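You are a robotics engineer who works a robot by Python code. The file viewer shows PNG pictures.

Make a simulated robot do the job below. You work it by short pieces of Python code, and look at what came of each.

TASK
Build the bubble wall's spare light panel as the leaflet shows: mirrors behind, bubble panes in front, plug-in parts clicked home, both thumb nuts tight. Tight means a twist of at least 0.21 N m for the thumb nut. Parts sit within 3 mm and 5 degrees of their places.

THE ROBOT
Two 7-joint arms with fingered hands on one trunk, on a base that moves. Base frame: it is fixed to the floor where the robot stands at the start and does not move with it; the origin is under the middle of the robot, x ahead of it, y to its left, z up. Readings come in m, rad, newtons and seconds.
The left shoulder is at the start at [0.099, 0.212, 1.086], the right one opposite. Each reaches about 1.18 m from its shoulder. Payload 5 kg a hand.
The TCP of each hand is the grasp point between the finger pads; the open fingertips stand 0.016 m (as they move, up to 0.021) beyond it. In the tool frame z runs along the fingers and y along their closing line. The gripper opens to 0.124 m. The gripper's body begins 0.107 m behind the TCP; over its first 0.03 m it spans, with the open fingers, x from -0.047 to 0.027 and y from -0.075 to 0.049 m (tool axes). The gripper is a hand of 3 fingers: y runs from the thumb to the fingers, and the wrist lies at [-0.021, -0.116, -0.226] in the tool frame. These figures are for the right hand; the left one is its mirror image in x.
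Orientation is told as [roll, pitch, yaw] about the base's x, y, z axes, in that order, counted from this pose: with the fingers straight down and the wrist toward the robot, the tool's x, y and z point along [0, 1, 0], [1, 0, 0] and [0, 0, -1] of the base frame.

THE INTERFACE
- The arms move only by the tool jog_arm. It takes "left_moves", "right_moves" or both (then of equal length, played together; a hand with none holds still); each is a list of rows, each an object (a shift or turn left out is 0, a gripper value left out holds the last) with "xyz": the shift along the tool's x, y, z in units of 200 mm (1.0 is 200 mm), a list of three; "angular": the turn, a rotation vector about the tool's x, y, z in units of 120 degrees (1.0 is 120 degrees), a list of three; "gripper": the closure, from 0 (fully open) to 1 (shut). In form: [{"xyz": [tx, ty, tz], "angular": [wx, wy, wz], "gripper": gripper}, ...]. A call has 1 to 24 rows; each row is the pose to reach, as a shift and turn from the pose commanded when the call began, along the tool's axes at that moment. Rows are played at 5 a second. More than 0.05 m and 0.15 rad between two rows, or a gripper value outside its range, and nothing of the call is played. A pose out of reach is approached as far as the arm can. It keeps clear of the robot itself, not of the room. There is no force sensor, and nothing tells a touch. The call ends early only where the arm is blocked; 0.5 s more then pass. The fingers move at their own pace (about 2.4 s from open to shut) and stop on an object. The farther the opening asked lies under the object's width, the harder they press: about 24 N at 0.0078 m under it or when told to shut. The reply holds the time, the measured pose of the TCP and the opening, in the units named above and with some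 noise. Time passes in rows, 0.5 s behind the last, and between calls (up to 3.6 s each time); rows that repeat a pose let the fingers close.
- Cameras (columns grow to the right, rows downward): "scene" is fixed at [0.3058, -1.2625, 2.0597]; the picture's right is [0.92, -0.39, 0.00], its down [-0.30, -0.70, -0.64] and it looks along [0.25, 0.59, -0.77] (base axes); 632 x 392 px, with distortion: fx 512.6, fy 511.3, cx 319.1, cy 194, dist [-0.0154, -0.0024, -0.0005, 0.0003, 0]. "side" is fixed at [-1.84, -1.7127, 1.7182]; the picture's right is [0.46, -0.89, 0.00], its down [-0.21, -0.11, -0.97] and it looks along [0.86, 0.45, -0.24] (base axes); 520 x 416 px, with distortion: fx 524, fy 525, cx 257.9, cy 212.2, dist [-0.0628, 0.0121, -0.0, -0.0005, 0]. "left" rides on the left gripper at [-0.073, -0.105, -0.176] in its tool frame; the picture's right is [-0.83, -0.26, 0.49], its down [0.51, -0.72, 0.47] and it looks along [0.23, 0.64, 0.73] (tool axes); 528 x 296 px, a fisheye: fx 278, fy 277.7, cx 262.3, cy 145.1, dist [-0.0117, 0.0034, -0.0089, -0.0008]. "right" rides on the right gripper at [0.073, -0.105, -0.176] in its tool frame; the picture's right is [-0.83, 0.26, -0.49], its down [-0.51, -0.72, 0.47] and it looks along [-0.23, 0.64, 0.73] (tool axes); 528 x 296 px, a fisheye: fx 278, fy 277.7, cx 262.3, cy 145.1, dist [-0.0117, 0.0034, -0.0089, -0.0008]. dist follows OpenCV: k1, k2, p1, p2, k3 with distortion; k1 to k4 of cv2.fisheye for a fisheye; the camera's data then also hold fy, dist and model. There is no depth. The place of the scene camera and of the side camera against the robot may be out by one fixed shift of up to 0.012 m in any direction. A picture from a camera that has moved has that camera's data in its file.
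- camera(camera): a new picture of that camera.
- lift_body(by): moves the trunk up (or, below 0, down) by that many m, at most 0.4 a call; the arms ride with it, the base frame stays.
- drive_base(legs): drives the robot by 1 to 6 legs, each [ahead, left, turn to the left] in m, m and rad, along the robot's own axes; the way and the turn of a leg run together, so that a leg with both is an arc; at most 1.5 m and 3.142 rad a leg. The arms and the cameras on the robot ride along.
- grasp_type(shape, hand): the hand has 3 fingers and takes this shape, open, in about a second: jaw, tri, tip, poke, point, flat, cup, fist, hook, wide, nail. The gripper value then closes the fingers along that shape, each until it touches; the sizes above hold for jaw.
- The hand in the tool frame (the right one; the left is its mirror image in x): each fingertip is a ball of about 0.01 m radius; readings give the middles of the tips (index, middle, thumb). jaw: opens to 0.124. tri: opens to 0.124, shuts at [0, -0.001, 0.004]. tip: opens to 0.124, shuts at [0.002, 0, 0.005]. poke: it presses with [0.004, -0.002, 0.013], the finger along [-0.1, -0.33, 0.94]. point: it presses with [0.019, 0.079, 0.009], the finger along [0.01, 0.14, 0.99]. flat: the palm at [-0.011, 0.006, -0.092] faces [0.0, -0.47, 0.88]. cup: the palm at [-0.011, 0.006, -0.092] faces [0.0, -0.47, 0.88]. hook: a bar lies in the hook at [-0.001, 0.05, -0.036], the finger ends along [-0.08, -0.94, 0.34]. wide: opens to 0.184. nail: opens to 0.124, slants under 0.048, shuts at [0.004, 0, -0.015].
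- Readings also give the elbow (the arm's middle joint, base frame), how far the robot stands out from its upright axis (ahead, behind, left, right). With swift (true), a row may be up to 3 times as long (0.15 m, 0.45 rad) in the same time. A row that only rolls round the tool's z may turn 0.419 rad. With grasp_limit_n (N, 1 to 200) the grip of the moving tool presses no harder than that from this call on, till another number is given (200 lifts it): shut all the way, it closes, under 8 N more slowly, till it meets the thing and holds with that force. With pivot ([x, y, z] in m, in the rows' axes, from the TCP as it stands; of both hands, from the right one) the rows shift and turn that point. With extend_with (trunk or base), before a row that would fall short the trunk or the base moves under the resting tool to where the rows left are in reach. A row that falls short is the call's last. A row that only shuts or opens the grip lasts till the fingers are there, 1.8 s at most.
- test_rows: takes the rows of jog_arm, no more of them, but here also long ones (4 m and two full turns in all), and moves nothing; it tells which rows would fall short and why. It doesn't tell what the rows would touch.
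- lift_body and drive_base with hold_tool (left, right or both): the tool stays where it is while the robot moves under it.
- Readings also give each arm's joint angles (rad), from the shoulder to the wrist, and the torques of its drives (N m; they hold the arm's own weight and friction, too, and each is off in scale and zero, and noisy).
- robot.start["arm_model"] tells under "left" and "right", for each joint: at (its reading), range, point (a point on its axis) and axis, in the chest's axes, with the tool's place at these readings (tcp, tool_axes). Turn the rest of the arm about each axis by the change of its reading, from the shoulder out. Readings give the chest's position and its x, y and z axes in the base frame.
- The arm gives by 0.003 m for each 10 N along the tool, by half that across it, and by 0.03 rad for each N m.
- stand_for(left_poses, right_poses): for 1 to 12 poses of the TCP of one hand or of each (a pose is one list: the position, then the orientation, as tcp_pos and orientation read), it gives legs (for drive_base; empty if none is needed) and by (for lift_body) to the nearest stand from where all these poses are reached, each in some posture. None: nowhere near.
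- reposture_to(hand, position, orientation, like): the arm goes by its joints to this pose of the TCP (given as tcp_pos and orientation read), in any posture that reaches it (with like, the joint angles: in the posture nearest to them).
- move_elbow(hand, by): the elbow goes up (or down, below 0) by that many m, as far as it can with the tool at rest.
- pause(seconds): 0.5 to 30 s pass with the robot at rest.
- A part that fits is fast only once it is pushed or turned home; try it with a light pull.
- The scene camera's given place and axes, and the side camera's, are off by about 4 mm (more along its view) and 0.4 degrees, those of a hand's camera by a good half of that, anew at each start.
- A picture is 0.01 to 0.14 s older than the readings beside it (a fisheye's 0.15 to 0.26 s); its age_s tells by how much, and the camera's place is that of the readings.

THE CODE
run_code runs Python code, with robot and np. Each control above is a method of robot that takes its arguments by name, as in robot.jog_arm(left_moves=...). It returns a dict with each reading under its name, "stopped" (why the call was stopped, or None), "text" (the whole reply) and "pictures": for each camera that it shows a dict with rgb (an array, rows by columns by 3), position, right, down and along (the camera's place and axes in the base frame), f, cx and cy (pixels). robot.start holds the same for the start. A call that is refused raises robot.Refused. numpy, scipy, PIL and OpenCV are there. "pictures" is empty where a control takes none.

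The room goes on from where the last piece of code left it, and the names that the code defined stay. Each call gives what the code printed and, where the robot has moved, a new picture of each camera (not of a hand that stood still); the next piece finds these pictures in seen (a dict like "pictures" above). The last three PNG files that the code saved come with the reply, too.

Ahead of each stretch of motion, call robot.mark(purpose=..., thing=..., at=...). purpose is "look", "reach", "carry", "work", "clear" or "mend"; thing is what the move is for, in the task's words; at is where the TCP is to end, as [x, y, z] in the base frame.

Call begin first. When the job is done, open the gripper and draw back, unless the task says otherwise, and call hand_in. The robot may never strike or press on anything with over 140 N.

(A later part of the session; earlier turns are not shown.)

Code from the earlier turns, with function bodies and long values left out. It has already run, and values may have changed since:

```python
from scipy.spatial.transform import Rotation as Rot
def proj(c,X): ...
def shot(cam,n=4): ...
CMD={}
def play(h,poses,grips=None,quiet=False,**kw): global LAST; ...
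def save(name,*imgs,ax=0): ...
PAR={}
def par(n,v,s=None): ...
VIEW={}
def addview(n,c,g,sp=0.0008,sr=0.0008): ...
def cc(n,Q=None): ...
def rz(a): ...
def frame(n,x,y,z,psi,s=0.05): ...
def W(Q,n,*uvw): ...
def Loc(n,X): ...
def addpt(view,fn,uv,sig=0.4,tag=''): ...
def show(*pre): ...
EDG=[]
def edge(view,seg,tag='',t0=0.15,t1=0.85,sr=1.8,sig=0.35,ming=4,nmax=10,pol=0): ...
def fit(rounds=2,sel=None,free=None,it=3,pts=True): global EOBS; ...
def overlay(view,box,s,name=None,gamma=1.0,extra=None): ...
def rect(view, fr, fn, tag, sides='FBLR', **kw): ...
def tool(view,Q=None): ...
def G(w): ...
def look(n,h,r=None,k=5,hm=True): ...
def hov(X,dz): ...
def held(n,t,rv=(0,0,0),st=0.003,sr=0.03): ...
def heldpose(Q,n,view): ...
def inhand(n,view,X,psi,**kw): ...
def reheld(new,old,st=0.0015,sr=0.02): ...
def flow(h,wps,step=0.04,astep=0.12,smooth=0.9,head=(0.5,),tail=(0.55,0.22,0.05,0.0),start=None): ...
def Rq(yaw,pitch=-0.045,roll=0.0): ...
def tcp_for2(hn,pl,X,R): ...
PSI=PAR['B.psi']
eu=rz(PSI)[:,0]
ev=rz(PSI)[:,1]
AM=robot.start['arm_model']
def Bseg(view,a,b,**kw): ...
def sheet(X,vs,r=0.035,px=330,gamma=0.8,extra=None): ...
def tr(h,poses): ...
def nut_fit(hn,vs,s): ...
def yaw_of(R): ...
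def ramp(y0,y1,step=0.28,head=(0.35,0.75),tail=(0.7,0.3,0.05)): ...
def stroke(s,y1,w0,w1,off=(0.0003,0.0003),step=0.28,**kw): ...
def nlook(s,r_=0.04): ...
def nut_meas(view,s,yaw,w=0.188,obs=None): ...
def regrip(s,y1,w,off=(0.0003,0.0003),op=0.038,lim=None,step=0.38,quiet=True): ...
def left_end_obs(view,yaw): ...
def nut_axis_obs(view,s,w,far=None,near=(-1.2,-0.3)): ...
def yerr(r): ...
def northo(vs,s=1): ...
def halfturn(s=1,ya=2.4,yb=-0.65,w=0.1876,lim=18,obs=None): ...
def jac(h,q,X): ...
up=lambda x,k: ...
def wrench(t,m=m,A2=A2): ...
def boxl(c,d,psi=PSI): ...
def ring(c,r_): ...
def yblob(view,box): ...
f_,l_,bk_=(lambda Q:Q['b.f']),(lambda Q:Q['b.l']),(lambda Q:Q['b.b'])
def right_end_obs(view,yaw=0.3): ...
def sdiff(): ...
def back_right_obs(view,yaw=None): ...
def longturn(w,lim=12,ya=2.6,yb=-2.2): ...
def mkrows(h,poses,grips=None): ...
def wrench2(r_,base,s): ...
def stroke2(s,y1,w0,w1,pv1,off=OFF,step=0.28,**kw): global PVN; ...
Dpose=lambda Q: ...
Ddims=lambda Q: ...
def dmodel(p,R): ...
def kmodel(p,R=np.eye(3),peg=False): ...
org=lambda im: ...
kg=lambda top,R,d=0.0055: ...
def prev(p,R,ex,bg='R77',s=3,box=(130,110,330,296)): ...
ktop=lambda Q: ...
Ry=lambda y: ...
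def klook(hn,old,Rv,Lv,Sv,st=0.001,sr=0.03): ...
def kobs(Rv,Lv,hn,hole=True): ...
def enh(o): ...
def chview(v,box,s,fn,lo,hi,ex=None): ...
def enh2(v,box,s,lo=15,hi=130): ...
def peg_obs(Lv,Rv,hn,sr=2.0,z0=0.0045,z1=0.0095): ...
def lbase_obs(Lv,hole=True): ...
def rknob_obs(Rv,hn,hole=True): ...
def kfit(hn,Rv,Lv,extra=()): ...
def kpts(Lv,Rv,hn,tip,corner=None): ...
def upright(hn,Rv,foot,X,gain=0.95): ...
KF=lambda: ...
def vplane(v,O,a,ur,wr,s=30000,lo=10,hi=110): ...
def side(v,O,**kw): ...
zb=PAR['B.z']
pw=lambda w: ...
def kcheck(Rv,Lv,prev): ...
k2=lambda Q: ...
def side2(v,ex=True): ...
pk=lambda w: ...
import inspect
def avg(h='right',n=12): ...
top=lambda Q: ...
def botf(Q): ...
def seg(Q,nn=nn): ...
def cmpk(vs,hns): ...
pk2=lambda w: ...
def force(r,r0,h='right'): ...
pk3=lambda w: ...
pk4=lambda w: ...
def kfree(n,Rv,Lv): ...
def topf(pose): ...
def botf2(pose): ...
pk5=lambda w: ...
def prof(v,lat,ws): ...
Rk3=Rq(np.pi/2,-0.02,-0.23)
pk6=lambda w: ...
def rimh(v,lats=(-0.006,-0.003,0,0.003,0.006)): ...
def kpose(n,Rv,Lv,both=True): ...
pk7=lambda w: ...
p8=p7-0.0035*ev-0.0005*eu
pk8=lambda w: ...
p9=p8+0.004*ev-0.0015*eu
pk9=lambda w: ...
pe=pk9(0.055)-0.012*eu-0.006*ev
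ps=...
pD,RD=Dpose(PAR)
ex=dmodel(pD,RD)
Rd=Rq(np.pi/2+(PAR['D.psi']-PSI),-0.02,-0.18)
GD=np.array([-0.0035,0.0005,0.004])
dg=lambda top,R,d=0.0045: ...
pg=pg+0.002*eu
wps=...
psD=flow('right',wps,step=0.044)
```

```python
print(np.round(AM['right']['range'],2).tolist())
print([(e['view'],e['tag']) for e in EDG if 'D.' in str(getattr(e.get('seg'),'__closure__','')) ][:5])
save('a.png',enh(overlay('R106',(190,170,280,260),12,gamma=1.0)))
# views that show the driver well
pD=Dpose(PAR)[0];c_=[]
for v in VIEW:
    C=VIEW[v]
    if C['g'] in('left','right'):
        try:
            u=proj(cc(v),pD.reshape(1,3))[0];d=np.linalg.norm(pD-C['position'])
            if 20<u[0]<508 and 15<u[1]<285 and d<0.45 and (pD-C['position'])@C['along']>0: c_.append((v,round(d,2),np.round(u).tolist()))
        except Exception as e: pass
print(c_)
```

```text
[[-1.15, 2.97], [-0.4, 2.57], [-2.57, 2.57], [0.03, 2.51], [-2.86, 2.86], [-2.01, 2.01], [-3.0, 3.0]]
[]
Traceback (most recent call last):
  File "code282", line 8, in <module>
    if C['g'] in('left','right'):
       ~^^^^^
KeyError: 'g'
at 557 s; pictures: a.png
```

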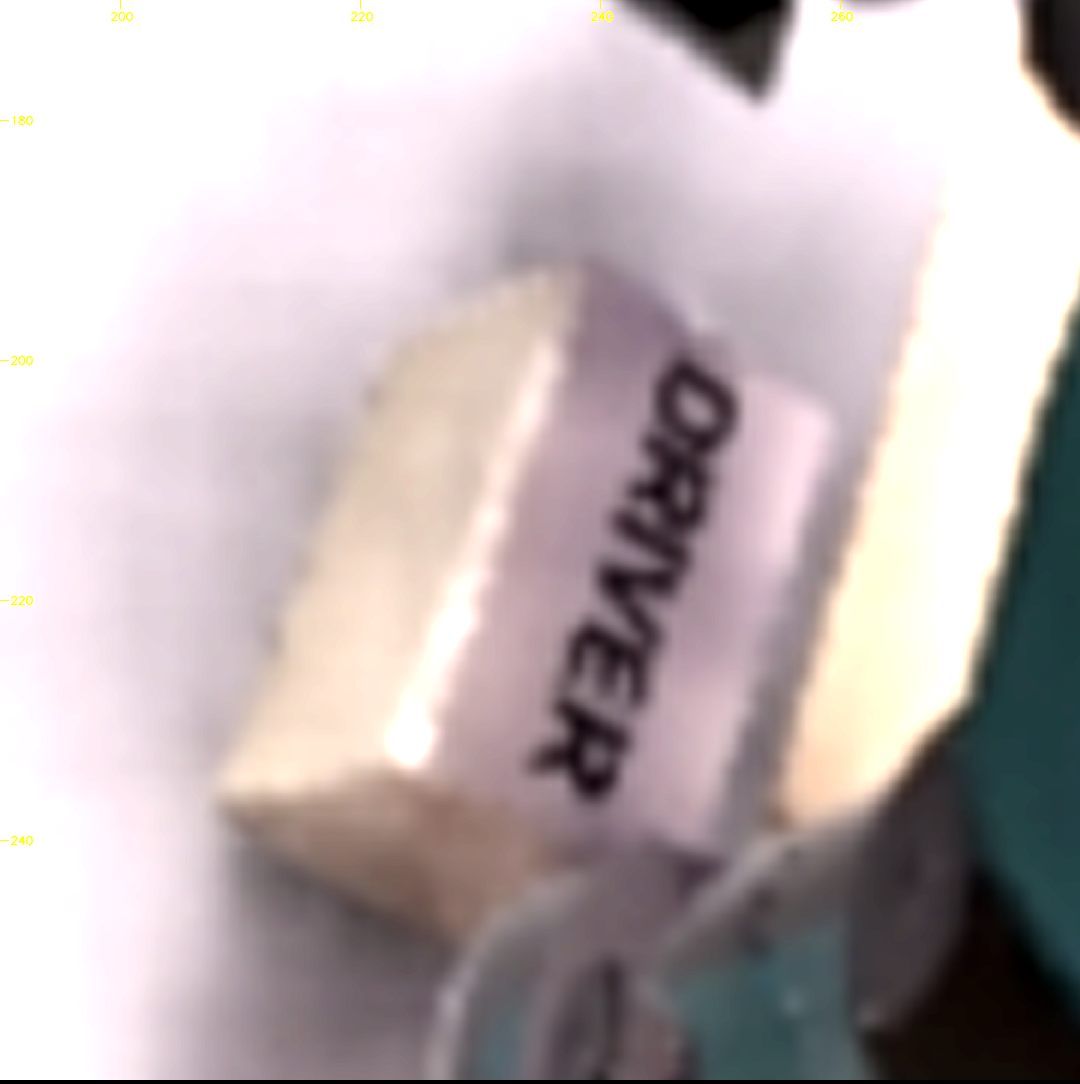

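```python
frame('E',PAR['D.x']+0.001,PAR['D.y']-0.003,0.8945,PAR['D.psi'],0.004)
par('d2.u',0.0125,0.001);par('d2.v',0.021,0.001);par('d2.h',0.027,0.002)
Epose=lambda Q:(np.array([Q['E.x'],Q['E.y'],Q['E.z']]),rz(Q['E.psi']))
Edims=lambda Q:(-Q['d2.u'],Q['d2.u'],-Q['d2.v'],Q['d2.v'],-Q['d2.h'],0)
def corner(posefn,su,sv,bot): 
    return lambda Q:posefn(Q)[0]+posefn(Q)[1]@np.array([su*Q['d2.u'],sv*Q['d2.v'],-Q['d2.h']*bot])
for (su,sv,b),uv in{(-1,1,0):(238.3,191.2),(1,1,0):(260.0,204.2),(-1,-1,0):(223.7,233.7),(-1,1,1):(222.7,198.3),(-1,-1,1):(207.6,236.8)}.items():
    addpt('R106',corner(Epose,su,sv,b),uv,0.6,'E')
def d2model(p,R):
    d=np.reshape(Edims(PAR),(3,2));P_=[p+R@np.array([d[0,a],d[1,b],d[2,z]]) for z in(1,0) for a,b in((0,0),(1,0),(1,1),(0,1))]
    return [(P_[i],P_[j]) for i,j in((0,1),(1,2),(2,3),(3,0),(4,5),(5,6),(6,7),(7,4),(0,4),(1,5),(2,6),(3,7))]
vs=('R106','S89')
F_=lambda k:k.split('.')[0] in('R106','E','d2')
fit(1,sel=lambda e:e['view'] in vs,free=F_)
for a,b in(((-1,-1),(1,-1)),((1,-1),(1,1)),((1,1),(-1,1)),((-1,1),(-1,-1))):
    edge('S89',lambda Q,a=a,b=b:np.array([corner(Epose,*a,0)(Q),corner(Epose,*b,0)(Q)]),'E',t0=0.2,t1=0.8,sr=2,nmax=5,sig=0.5);EDG[-1].update(polys=[])
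def eseg(v,posefn,a,b,**kw):
    k=dict(t0=0.15,t1=0.85,sr=1.8,nmax=6,ming=1.5);k.update(kw)
    edge(v,lambda Q:np.array([corner(posefn,*a)(Q),corner(posefn,*b)(Q)]),'E',**k);EDG[-1].update(polys=[])
eseg('R106',Epose,(1,1,0),(1,-1,0),t1=0.75);eseg('R106',Epose,(-1,1,0),(-1,1,1));eseg('R106',Epose,(-1,-1,1),(1,-1,1),t1=0.7);eseg('R106',Epose,(-1,1,0),(1,1,0),t0=0.05,t1=0.4,nmax=3);eseg('R106',Epose,(-1,1,1),(-1,-1,1),t0=0.3)
fit(4,sel=lambda e:e['view'] in vs,free=F_);show('E.','d2','R106')
pE,RE=Epose(PAR);print(np.round(Loc('B',pE)*1e3,1),PAR['E.psi']-PSI,'bottom z',pE[2]-PAR['d2.h'],'tool',np.round(Loc('B',tool('R106')[0])*1e3,1))
save('a.png',sheet(pE-[0,0,0.012],['R106','S89'],0.045,800,0.8,extra=d2model(pE,RE)))
```

```text
{'R106': (10, 0.36)}
{'R106': (36, 0.29), 'S89': (12, 0.34)}
E.x=690.1(1.0)  E.y=-771.2(1.1)  E.z=894.1(2.1)  E.psi=-162.7(9.4)
d2.u=12.4(0.2)  d2.v=21.6(0.3)  d2.h=26.4(0.7)
R106.p0=0.0(0.5)  R106.r0=0.2(0.8)  R106.p1=0.5(0.5)  R106.r1=-0.0(0.8)  R106.p2=0.2(0.6)  R106.r2=0.1(0.8)
[  49.4 -489.    21. ] 0.01593463235077941 bottom z 0.8677103320624532 tool [  44.1 -486.5   52.3]
at 557 s; pictures: a.png
```

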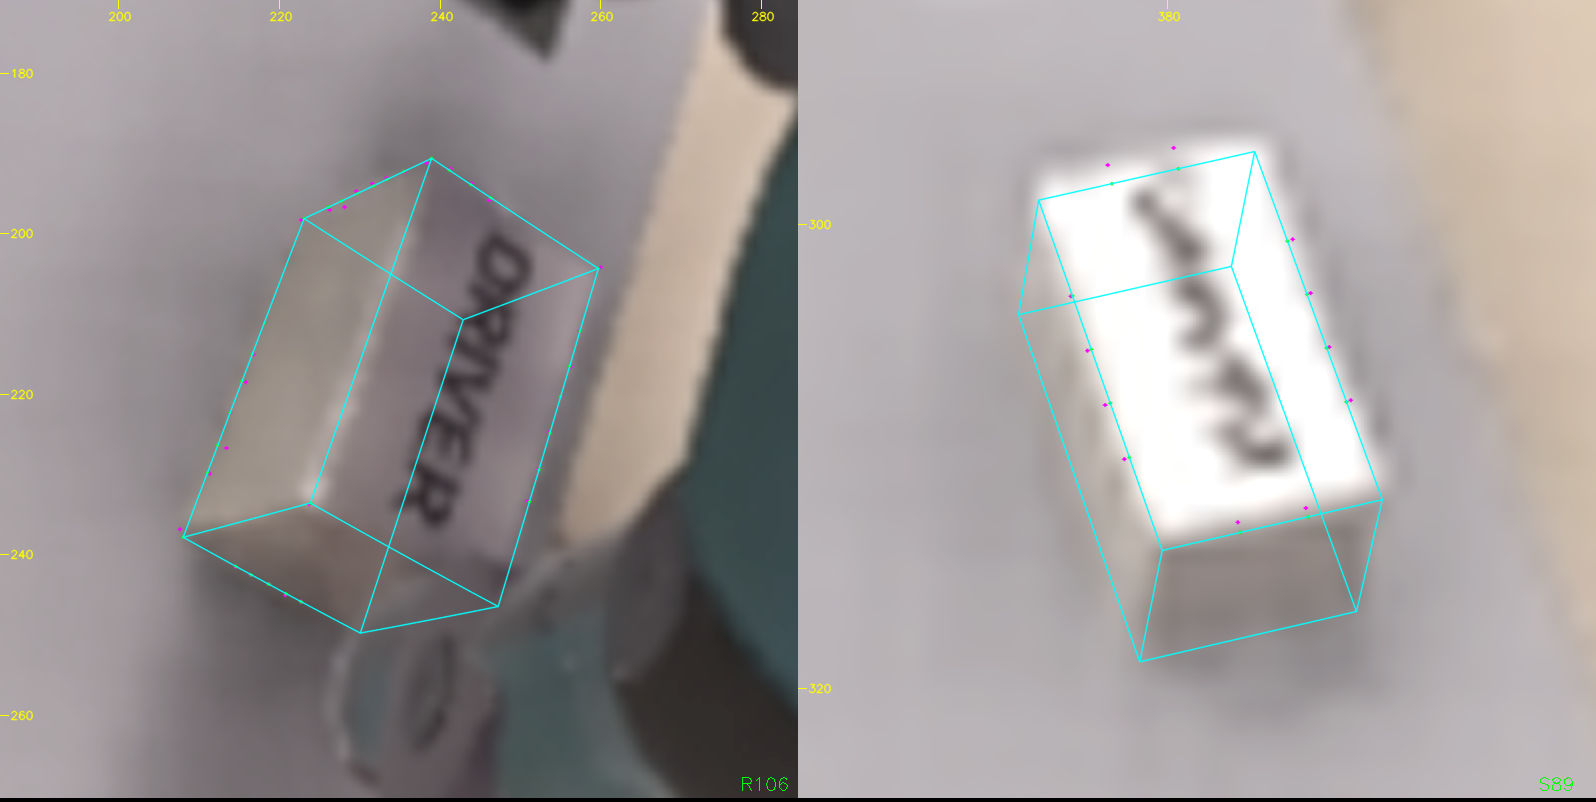

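```python
Rd=Rq(np.pi/2+0.012,-0.02,-0.18)
top=W(PAR,'B',0.0497,-0.4887,0.0205)
pg=dg(top,Rd)-0.0012*ev-[0,0,0.0006]
print(np.round(Loc('B',pg)*1e3,1))
robot.mark(purpose='reach',thing='DRIVER box',at=list(map(float,pg)))
ps=flow('right',[(hov(pg,0.018),Rd),(pg,Rd)],step=0.014)
r=play('right',ps,G(0.057))
look('R107','right',k=10,hm=False)
save('a.png',sheet(pE-[0,0,0.012],['R107'],0.045,800,0.8,extra=d2model(pE,RE)))
print(np.round(Loc('B',tool('R107')[0])*1e3,1),r['right_fingertips'])
```

```text
[  45.5 -490.5   18.7]
right t 558.1 stop None pos [ 0.6858 -0.7712  0.8925] err mm [-0.2  0.8  0.7] rot err [0.001 0.001 0.002] open 0.0577
   q [-0.426, 1.92, 0.752, 0.831, 2.604, -1.536, -2.004] tq [28.45, 13.52, 11.57, -4.2, 1.58, -0.08, -0.22]
[  45.4 -490.1   18.7] [[0.0075, 0.0374, 0.0052], [-0.0152, 0.039, 0.0049], [0.0, -0.0399, 0.0029]]
at 558 s; pictures: scene, right, side, a.png
```

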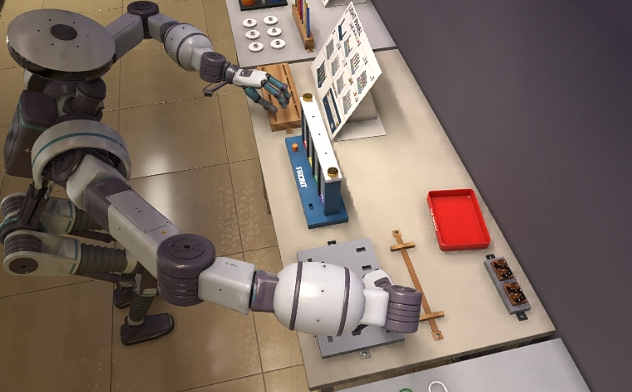

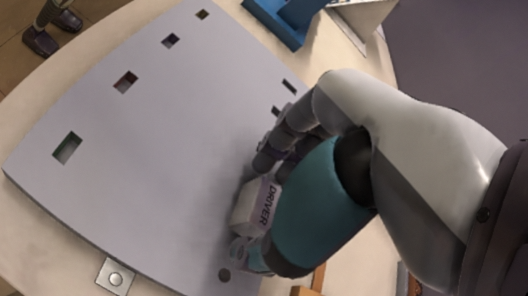

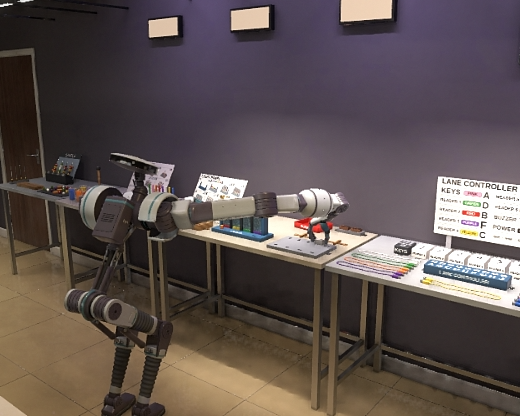

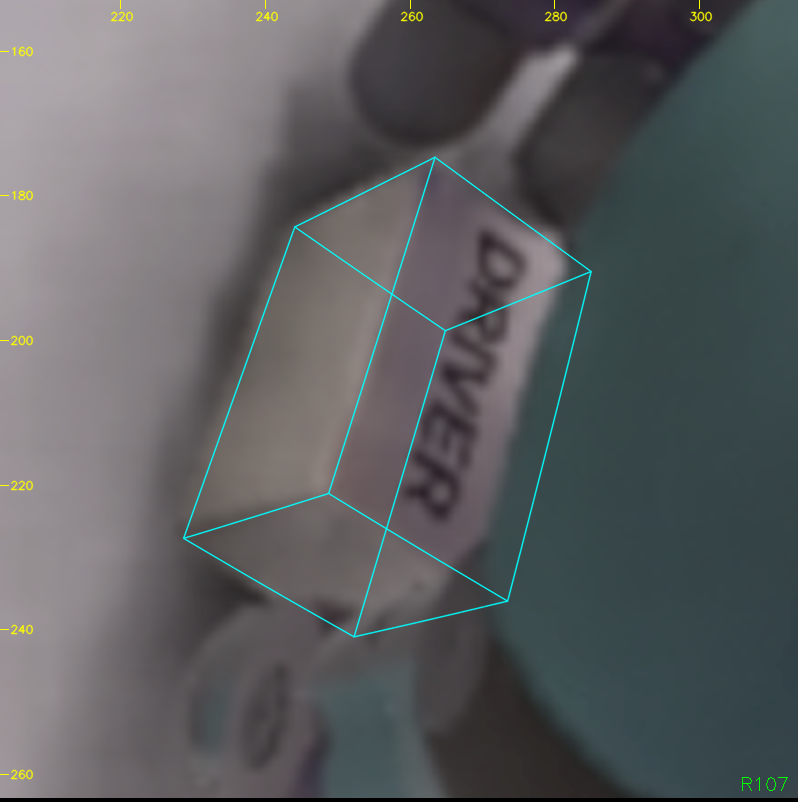

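```python
def dobs(v,posefn,sr=2.0):
    eseg(v,posefn,(-1,1,0),(-1,1,1),sr=sr);eseg(v,posefn,(-1,-1,1),(1,-1,1),t0=0.08,t1=0.4,nmax=3,sr=sr);eseg(v,posefn,(-1,1,1),(-1,-1,1),nmax=8,sr=sr)
    eseg(v,posefn,(-1,1,0),(-1,-1,0),nmax=8,sr=sr,sig=0.7,ming=1.0);eseg(v,posefn,(-1,-1,0),(-1,-1,1),sr=sr,sig=0.7,ming=1.0,nmax=4)
dobs('R107',Epose)
vs=('R106','S89','R107');F_=lambda k:k.split('.')[0] in('R106','R107','E','d2')
fit(4,sel=lambda e:e['view'] in vs,free=F_);show('E.','d2','R107')
pE,RE=Epose(PAR);pT,RT=tool('R107');print(np.round(Loc('B',pE)*1e3,1),PAR['E.psi']-PSI,'in tool',np.round(RT.T@(pE-[0,0,0.0045]-pT)*1e3,1))
save('a.png',enh(sheet(pE-[0,0,0.012],['R106','R107'],0.04,800,0.8)))
```

```text
{'R106': (36, 0.33), 'S89': (12, 0.31), 'R107': (29, 0.39)}
E.x=690.3(1.0)  E.y=-770.8(0.9)  E.z=893.3(1.7)  E.psi=-163.1(8.0)
d2.u=12.4(0.2)  d2.v=21.7(0.2)  d2.h=26.8(0.6)
R107.p0=0.4(0.5)  R107.r0=0.0(0.8)  R107.p1=-0.0(0.4)  R107.r1=-0.2(0.8)  R107.p2=0.1(0.6)  R107.r2=-0.1(0.8)
[  49.6 -488.6   20.1] 0.015502632539185462 in tool [-3.1  1.3  3.8]
at 558 s; pictures: a.png
```

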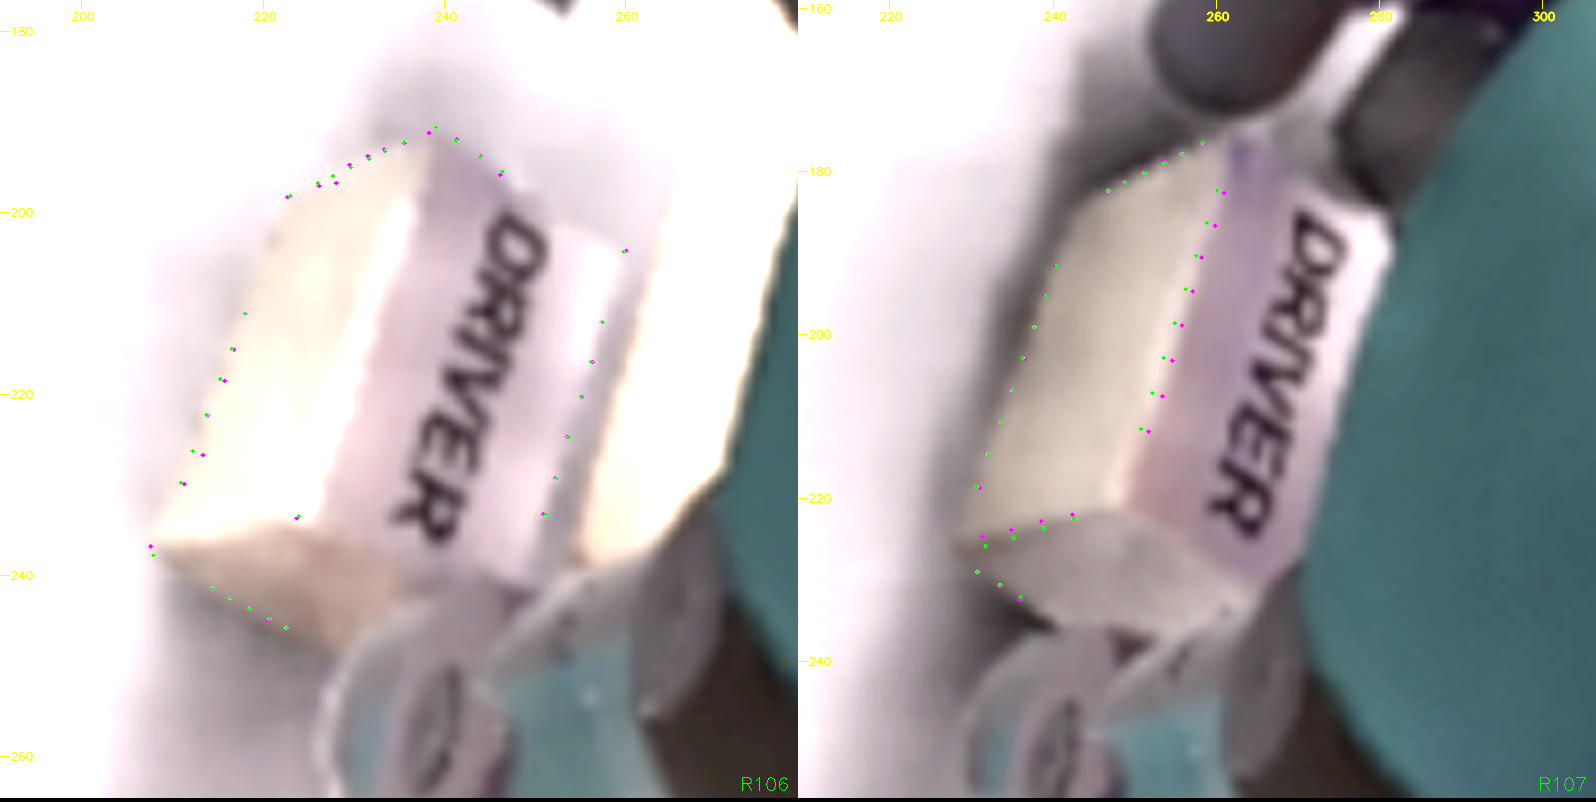

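```python
pg2=pg+0.0018*ev-0.0003*eu
r=play('right',[(pg2,Rd),(pg2,Rd),(pg2,Rd)],[G(0.05),G(0.044),1.0],grasp_limit_n=200)
look('R108','right',k=10,hm=False)
print(np.round(Loc('B',tool('R108')[0])*1e3,1),r['right_fingertips'])
save('a.png',enh(sheet(pE-[0,0,0.012],['R107','R108'],0.04,800,0.8,extra=d2model(pE,RE))))
```

```text
right t 559.7 stop None pos [ 0.6864 -0.7699  0.8924] err mm [0.3 0.3 0.6] rot err [0.001 0.001 0.002] open 0.0401
   q [-0.421, 1.916, 0.752, 0.84, 2.601, -1.532, -1.998] tq [27.87, 15.73, 10.99, -4.14, 1.75, -0.12, -0.23]
[  45.5 -487.7   19.6] [[0.0083, 0.0284, 0.0046], [-0.0143, 0.0297, 0.0041], [0.0004, -0.0286, 0.0023]]
at 560 s; pictures: scene, right, side, a.png
```

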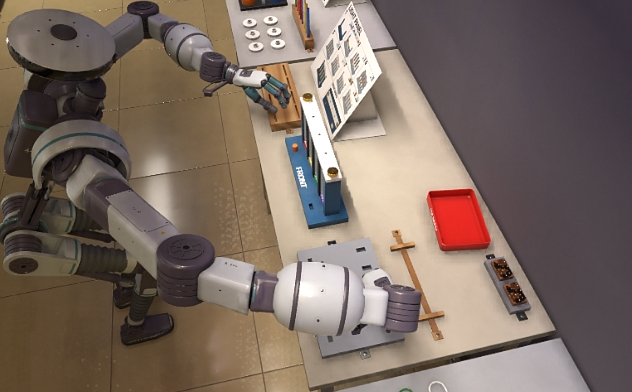

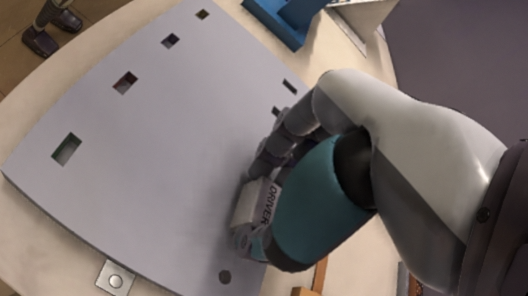

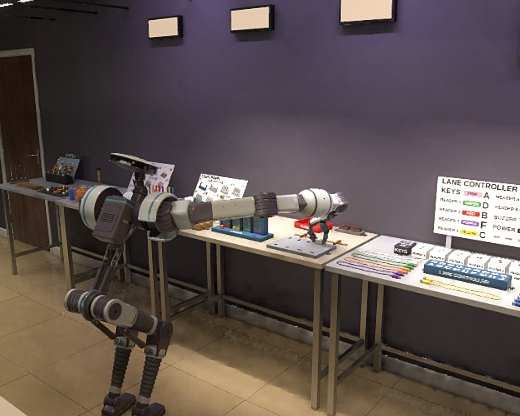

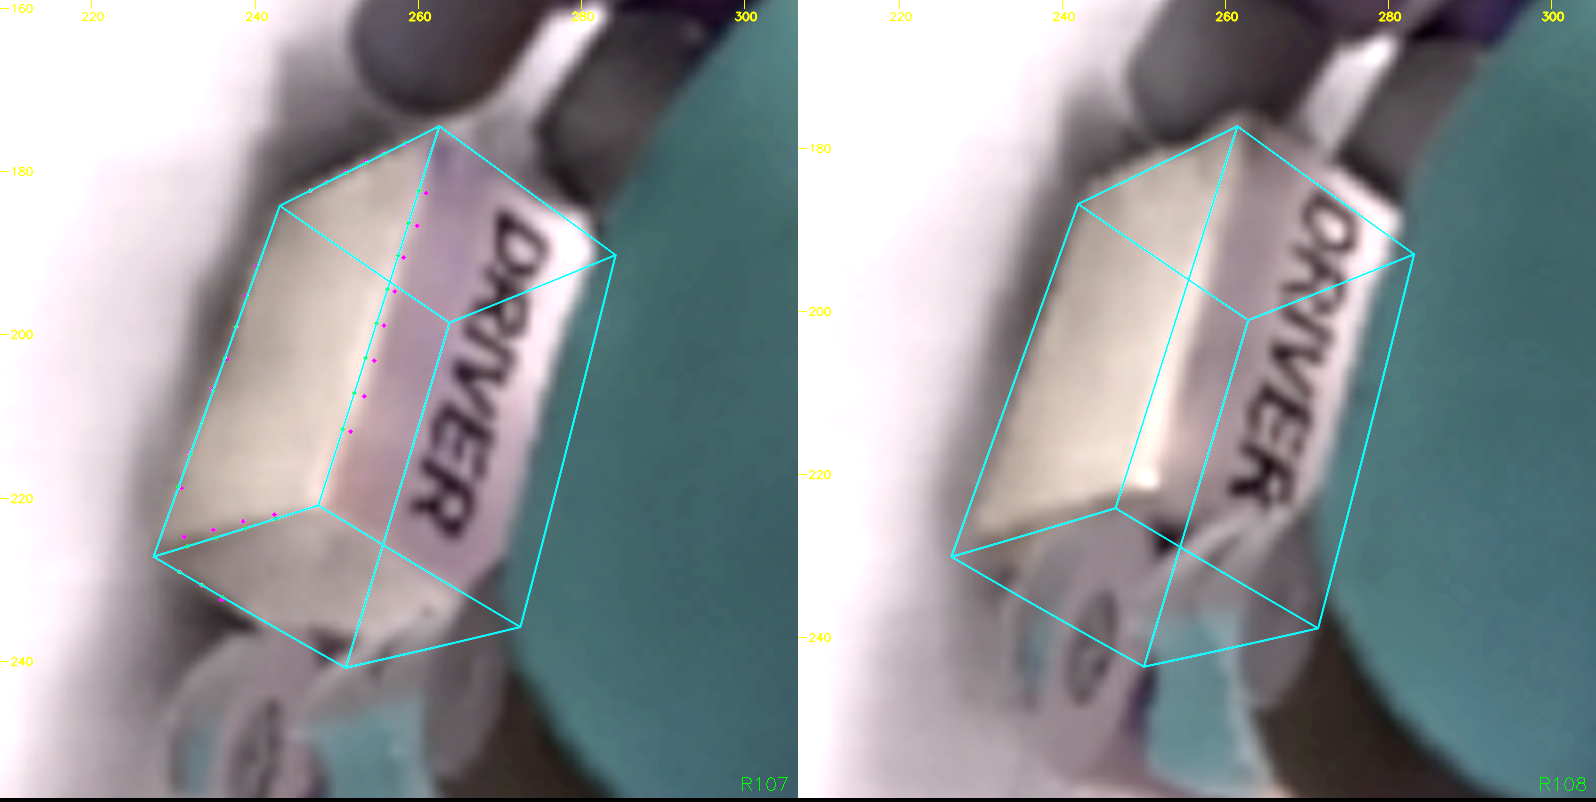

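```python
DS=W(PAR,'B',PAR['b.cu'],PAR['b.cv'],0)
inhand('hd','R108',pE,PAR['E.psi'],st=0.002,sr=0.06) if 'st' in inspect.signature(held).parameters else inhand('hd','R108',pE,PAR['E.psi'])
Rs=Rq(np.pi/2,-0.02,-0.185)
ph=tcp_for2('hd',(0,0,-PAR['d2.h']),hov(DS,0.02),Rs)-0.001*eu-0.001*ev
print(np.round(Loc('B',ph)*1e3,1))
p0=CMD['right'][0]
wps=[(hov(p0,0.016),Rd,0.3),(hov(p0,0.04),Rd,0.6),(W(PAR,'B',-0.066,-0.262,0.068),Rq(np.pi/2,-0.02,-0.19)),(hov(ph,0.014)-0.006*eu-0.02*ev,Rs),(ph,Rs,0.5)]
ps=flow('right',wps,step=0.04);print(len(ps),tr('right',ps));print([np.round(Loc('B',p_[0])*1e3).tolist() for p_ in ps])
```

```text
[ -58.2 -120.1   46.3]
17 every row is in reach
[[45.0, -489.0, 25.0], [45.0, -489.0, 40.0], [40.0, -478.0, 54.0], [26.0, -450.0, 60.0], [9.0, -415.0, 62.0], [-8.0, -380.0, 63.0], [-25.0, -345.0, 65.0], [-42.0, -311.0, 66.0], [-58.0, -275.0, 67.0], [-65.0, -238.0, 66.0], [-65.0, -199.0, 64.0], [-64.0, -162.0, 61.0], [-62.0, -134.0, 55.0], [-59.0, -124.0, 49.0], [-58.0, -121.0, 47.0], [-58.0, -120.0, 46.0], [-58.0, -120.0, 46.0]]
at 560 s; pictures: scene, side
```

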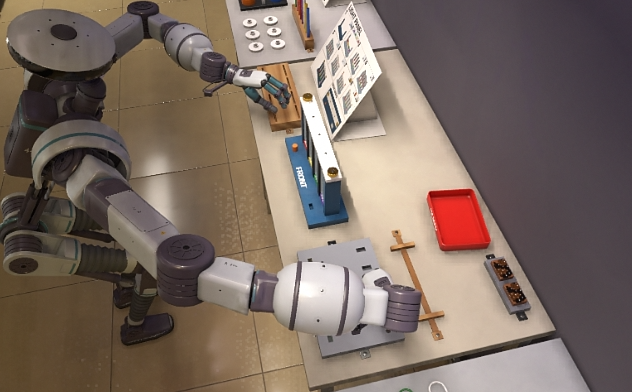

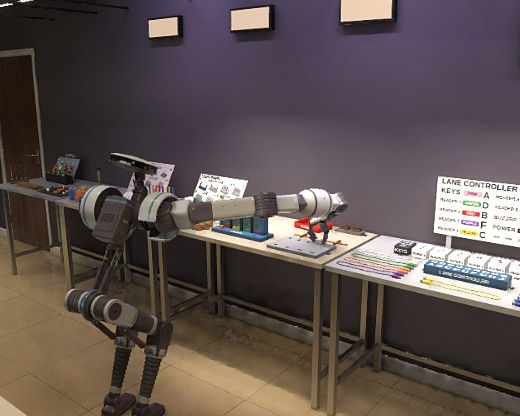

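```python
robot.mark(purpose='carry',thing='DRIVER box',at=list(map(float,hov(ph,-0.02))))
r=play('right',ps,1.0)
print(r['right_fingertips'])
look('R109','right',k=12,hm=False);look('L104','left',k=16,hm=False);addview('S91',shot('scene',8),'scene')
reheld('hd2','hd',0.002,0.08)
p,R=heldpose(PAR,'hd2','R109')
def srect(Q=None):
    Q=Q or PAR;P_=[W(Q,'B',Q['b.cu']+a*Q['b.su'],Q['b.cv']+b*Q['b.sv'],0) for a,b in((-1,-1),(1,-1),(1,1),(-1,1))];return [(P_[i],P_[(i+1)%4]) for i in range(4)]
ex=d2model(p,R)+srect();X=p-[0,0,0.025]
save('a.png',enh(sheet(X,['R109','L104','S91'],0.05,620,0.8)),enh(sheet(X,['R109','L104','S91'],0.05,620,0.8,extra=ex)))
```

```text
right t 563.2 stop None pos [ 0.6495 -0.3887  0.9196] err mm [-0.3  0.3  0.2] rot err [ 0.002 -0.001  0.003] open 0.0395
   q [-0.093, 1.782, 0.73, 1.915, 2.211, -1.004, -1.133] tq [23.24, 15.52, 16.02, -1.13, 1.02, 1.08, -0.23]
[[0.0077, 0.029, 0.0045], [-0.0166, 0.0297, 0.0047], [0.0004, -0.0286, 0.0023]]
at 563 s; pictures: scene, right, side, a.png
```

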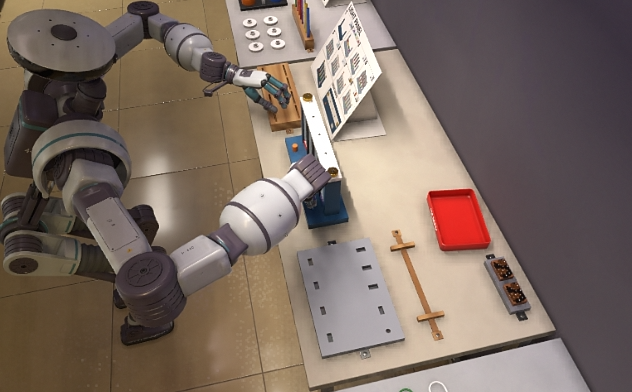

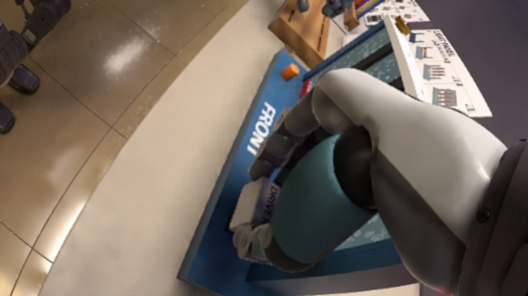

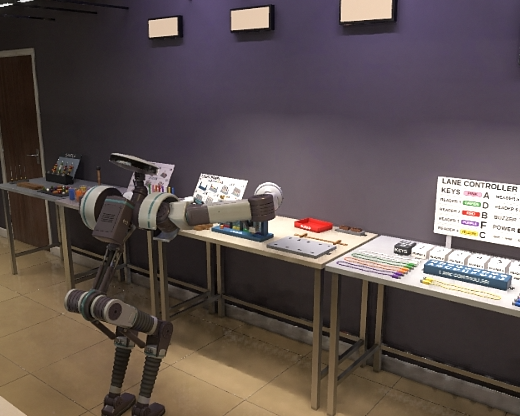

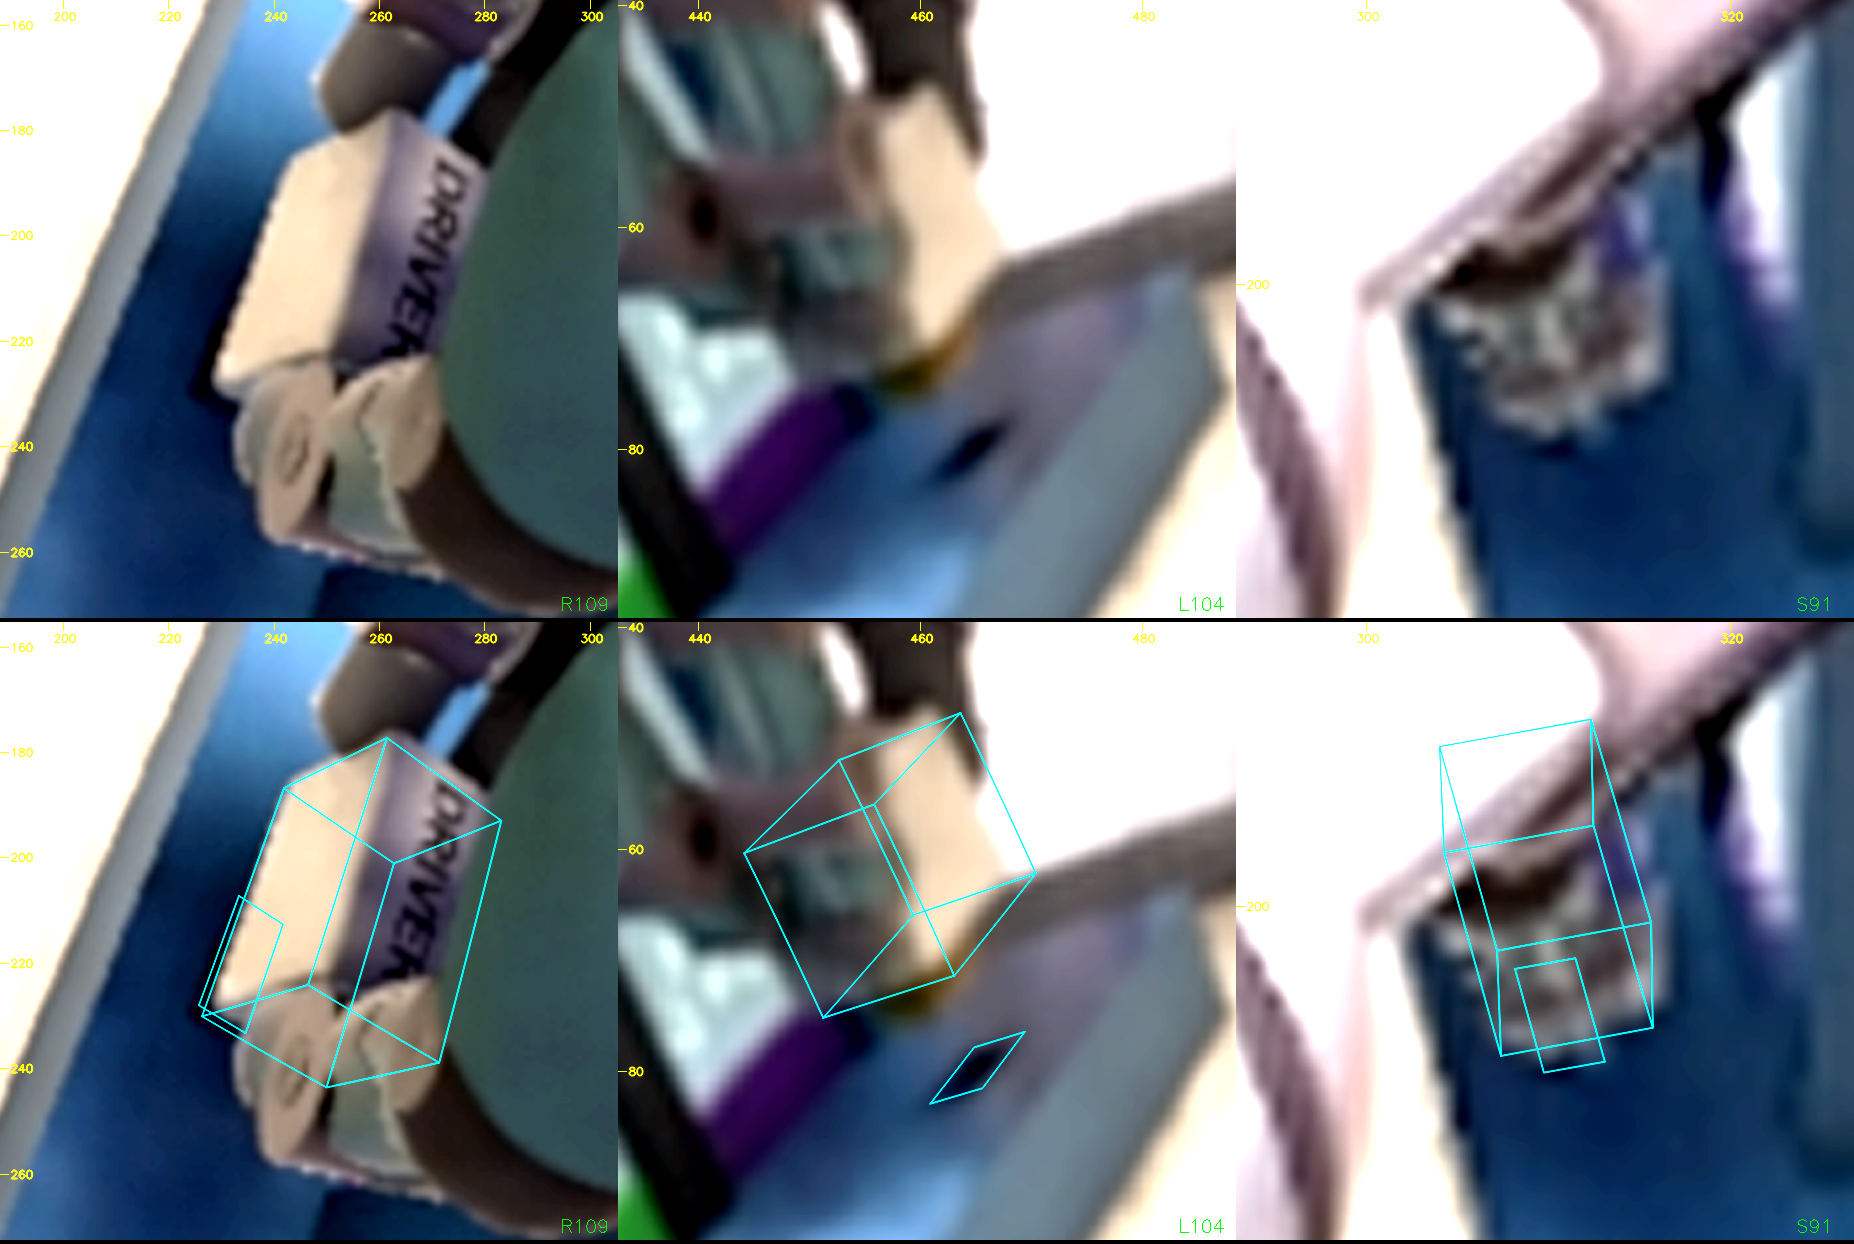

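```python
save('a.png',overlay('R109',(215,168,290,248),13,gamma=0.7))
save('b.png',np.concatenate([overlay('L104',(445,40,480,90),20,gamma=0.7),overlay('S91',(298,190,323,215),40,gamma=0.7)],1))
```

```text
at 563 s; pictures: a.png, b.png
```

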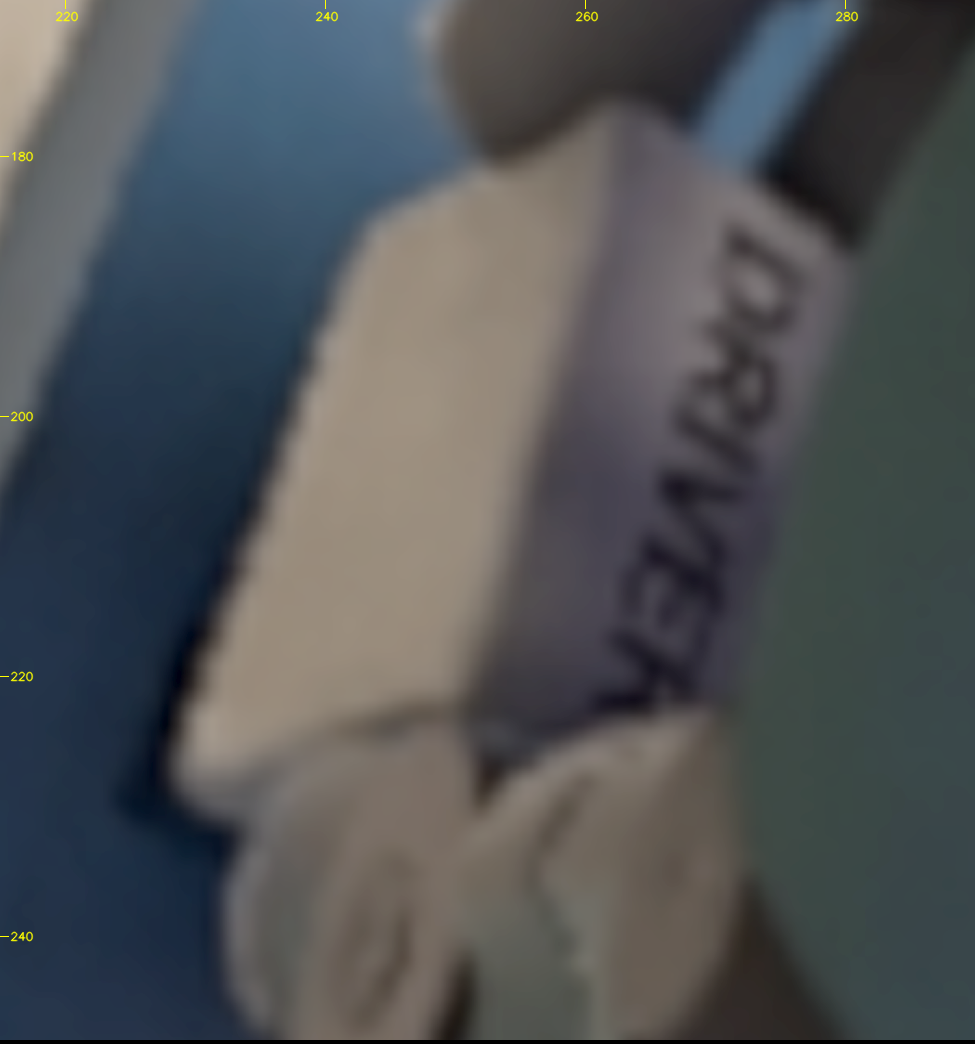

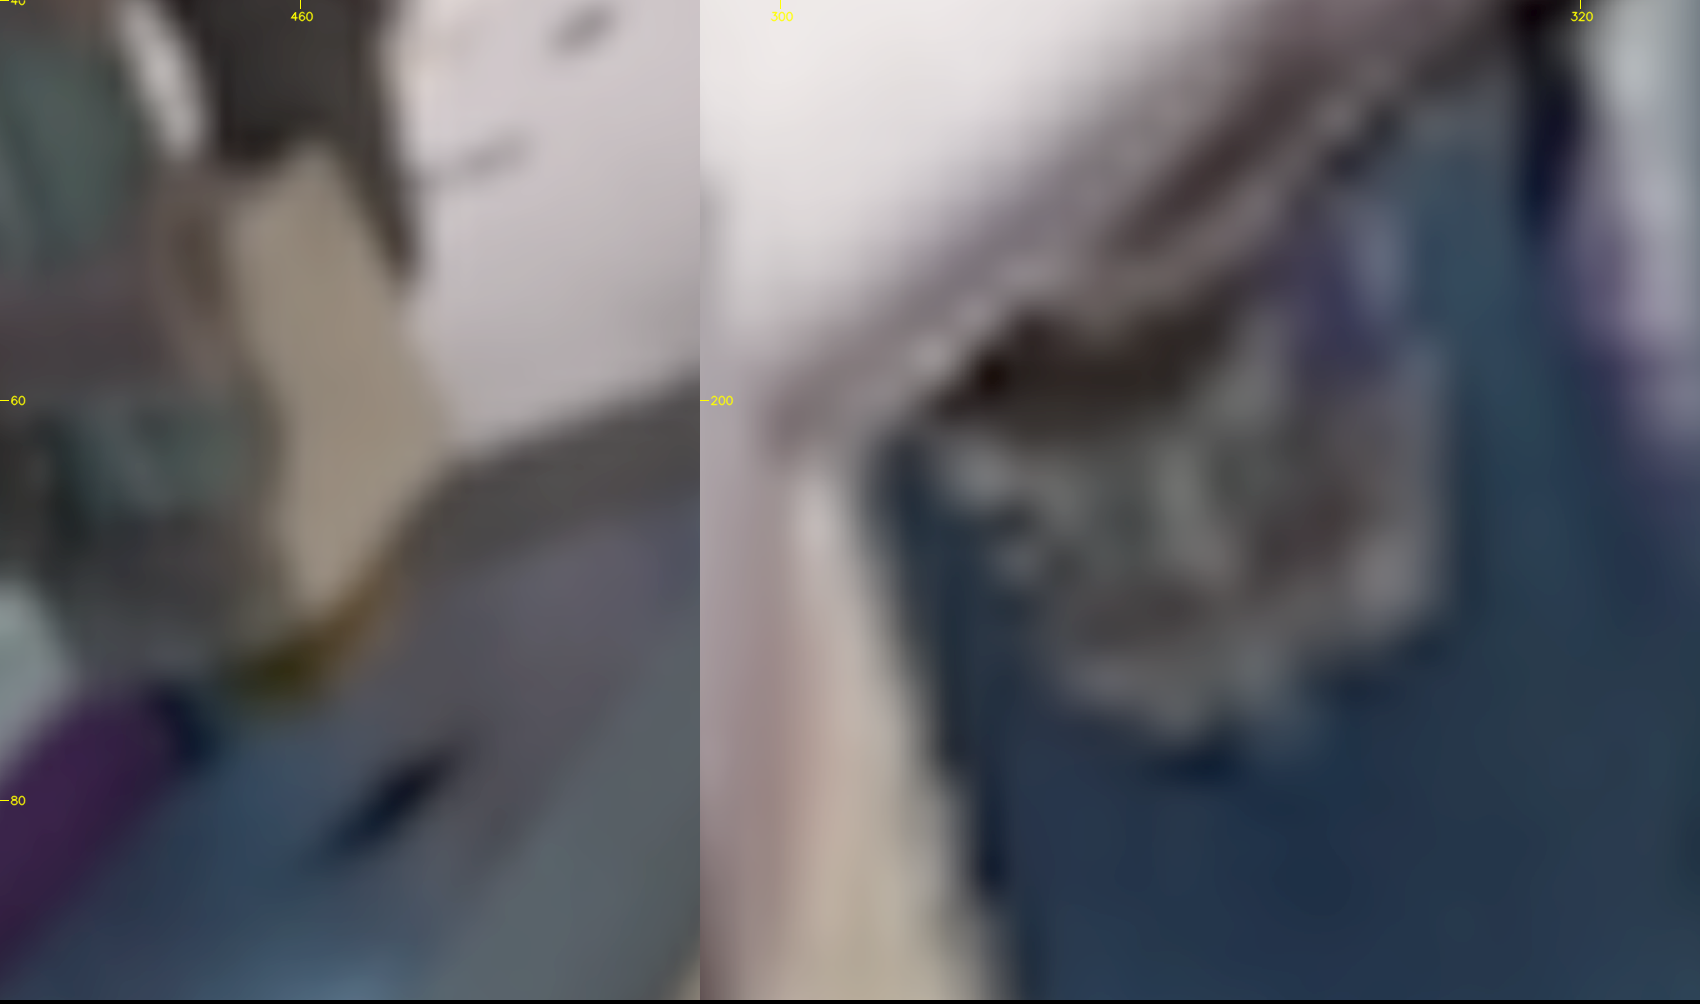

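```python
def rbase_right(v):
    Bseg(v,lambda Q:(f_(Q),0.15,-Q['b.t']),lambda Q:(f_(Q),-0.18,-Q['b.t']),t0=0.02,t1=0.98,nmax=16,sr=2.5)
    Bseg(v,lambda Q:(f_(Q),0.1,0),lambda Q:(f_(Q),-0.18,0),t0=0.02,t1=0.98,nmax=14,sr=2.0)
    Bseg(v,lambda Q:(f_(Q),-l_(Q),0),lambda Q:(-0.04,-l_(Q),0),t0=0.1,t1=0.9,nmax=6,sr=2.5)
    Bseg(v,lambda Q:(f_(Q),l_(Q),0),lambda Q:(-0.04,l_(Q),0),t0=0.1,t1=0.9,nmax=3,sr=2.5)
def lsock(v):
    n0=len(EDG);rect(v,'B',lambda Q:(Q['b.cu']-Q['b.su'],Q['b.cu']+Q['b.su'],Q['b.cv']-Q['b.sv'],Q['b.cv']+Q['b.sv'],0),'sock',t0=0.3,t1=0.7,sr=1.5,nmax=2,ming=1.5)
    for e in EDG[n0:]: e['polys']=[]
def dheld(v,hn,Rv): return lambda Q:heldpose(Q,hn,Rv)
def dobs_r(v,P_):
    eseg(v,P_,(-1,1,0),(-1,1,1),t0=0.08,t1=0.9,nmax=6);eseg(v,P_,(-1,1,1),(-1,-1,1),t0=0.08,t1=0.92,nmax=10)
    eseg(v,P_,(-1,1,0),(1,1,0),t0=0.1,t1=0.7,nmax=5);eseg(v,P_,(-1,-1,1),(1,-1,1),t0=0.08,t1=0.22,nmax=2)
    eseg(v,P_,(-1,1,0),(-1,-1,0),nmax=8,sig=0.6);eseg(v,P_,(-1,-1,0),(-1,-1,1),sig=0.7,nmax=4,t0=0.1,t1=0.9)
def dobs_l(v,P_):
    eseg(v,P_,(-1,-1,0),(-1,-1,1),t0=0.1,t1=0.45,nmax=3);eseg(v,P_,(-1,-1,1),(-1,1,1),t0=0.1,t1=0.9,nmax=5);eseg(v,P_,(-1,-1,0),(-1,1,0),t0=0.1,t1=0.35,nmax=2)
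hn,Rv,Lv,Sv='hd2','R109','L104','S91'
P2=dheld(Rv,hn,Rv)
rbase_right(Rv);lbase_obs(Lv,hole=False);lsock(Lv)
for k,uv in{(-1,1,0):(262.8,175.0),(-1,1,1):(243.2,184.7),(-1,-1,1):(227.6,228.3),(-1,-1,0):(250.3,222.5)}.items(): addpt(Rv,corner(P2,*k),uv,0.8,'E')
for k,uv in{(-1,-1,0):(460.6,46.8),(-1,-1,1):(467.8,61.5),(-1,1,1):(460.5,71.3)}.items(): addpt(Lv,corner(P2,*k),uv,0.8,'E')
vs=(Rv,Lv,Sv);F_=lambda k:k.split('.')[0] in(Rv,Lv,hn)
fit(2,sel=lambda e:e['view'] in vs,free=F_)
dobs_r(Rv,P2);dobs_l(Lv,P2)
eseg(Sv,P2,(1,-1,0),(1,-1,1),nmax=3,sig=0.4);eseg(Sv,P2,(1,-1,1),(-1,-1,1),nmax=3,t0=0.1,t1=0.35,sig=0.5)
fit(4,sel=lambda e:e['view'] in vs,free=F_);show(hn,Rv,Lv)
def drep(hn,Rv,Lv,Sv=None):
    p,R=heldpose(PAR,hn,Rv);F=p-R[:,2]*(PAR['d2.h']+0.01)
    print('foot rel',np.round((Loc('B',F)-Loc('B',DS))*1e3,1),'rot',np.round(Rot.from_matrix(rz(PSI).T@R).as_rotvec(),3),'tool-cmd',np.round(rz(PSI).T@(tool(Rv)[0]-CMD['right'][0])*1e3,1))
    pg_=[p+R@np.array([a*0.0047,b*0.0107,-PAR['d2.h']-z]) for z in(0,0.01) for a,b in((-1,-1),(1,-1),(1,1),(-1,1))]
    ex=d2model(p,R)+srect()+[(pg_[4+i],pg_[4+(i+1)%4]) for i in range(4)]+[(pg_[i],pg_[4+i]) for i in range(4)];X=p-[0,0,0.025];V=[Rv,Lv]+([Sv] if Sv else [])
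    save('a.png',sheet(X,V,0.04,620,0.7),sheet(X,V,0.04,620,0.7,extra=ex))
drep(hn,Rv,Lv,Sv)
```

```text
{'R109': (40, 0.21), 'L104': (42, 0.34)}
{'R109': (74, 0.22), 'L104': (48, 0.34), 'S91': (3, 0.96)}
hd2.t0=-4.8(0.3)  hd2.w0=-9.7(14.4)  hd2.t1=0.0(0.4)  hd2.w1=37.2(11.6)  hd2.t2=-1.9(0.6)  hd2.w2=1.1(9.6)
R109.p0=0.5(0.3)  R109.r0=0.3(0.7)  R109.p1=0.0(0.5)  R109.r1=-0.3(0.8)  R109.p2=0.5(0.4)  R109.r2=-0.2(0.7)
L104.p0=-0.5(0.4)  L104.r0=0.1(0.7)  L104.p1=0.4(0.3)  L104.r1=-0.1(0.8)  L104.p2=0.3(0.4)  L104.r2=-0.5(0.7)
foot rel [-2.2  0.8 13. ] rot [-0.01   0.031  0.004] tool-cmd [-0.2  1.1  0.7]
at 563 s; pictures: a.png
```

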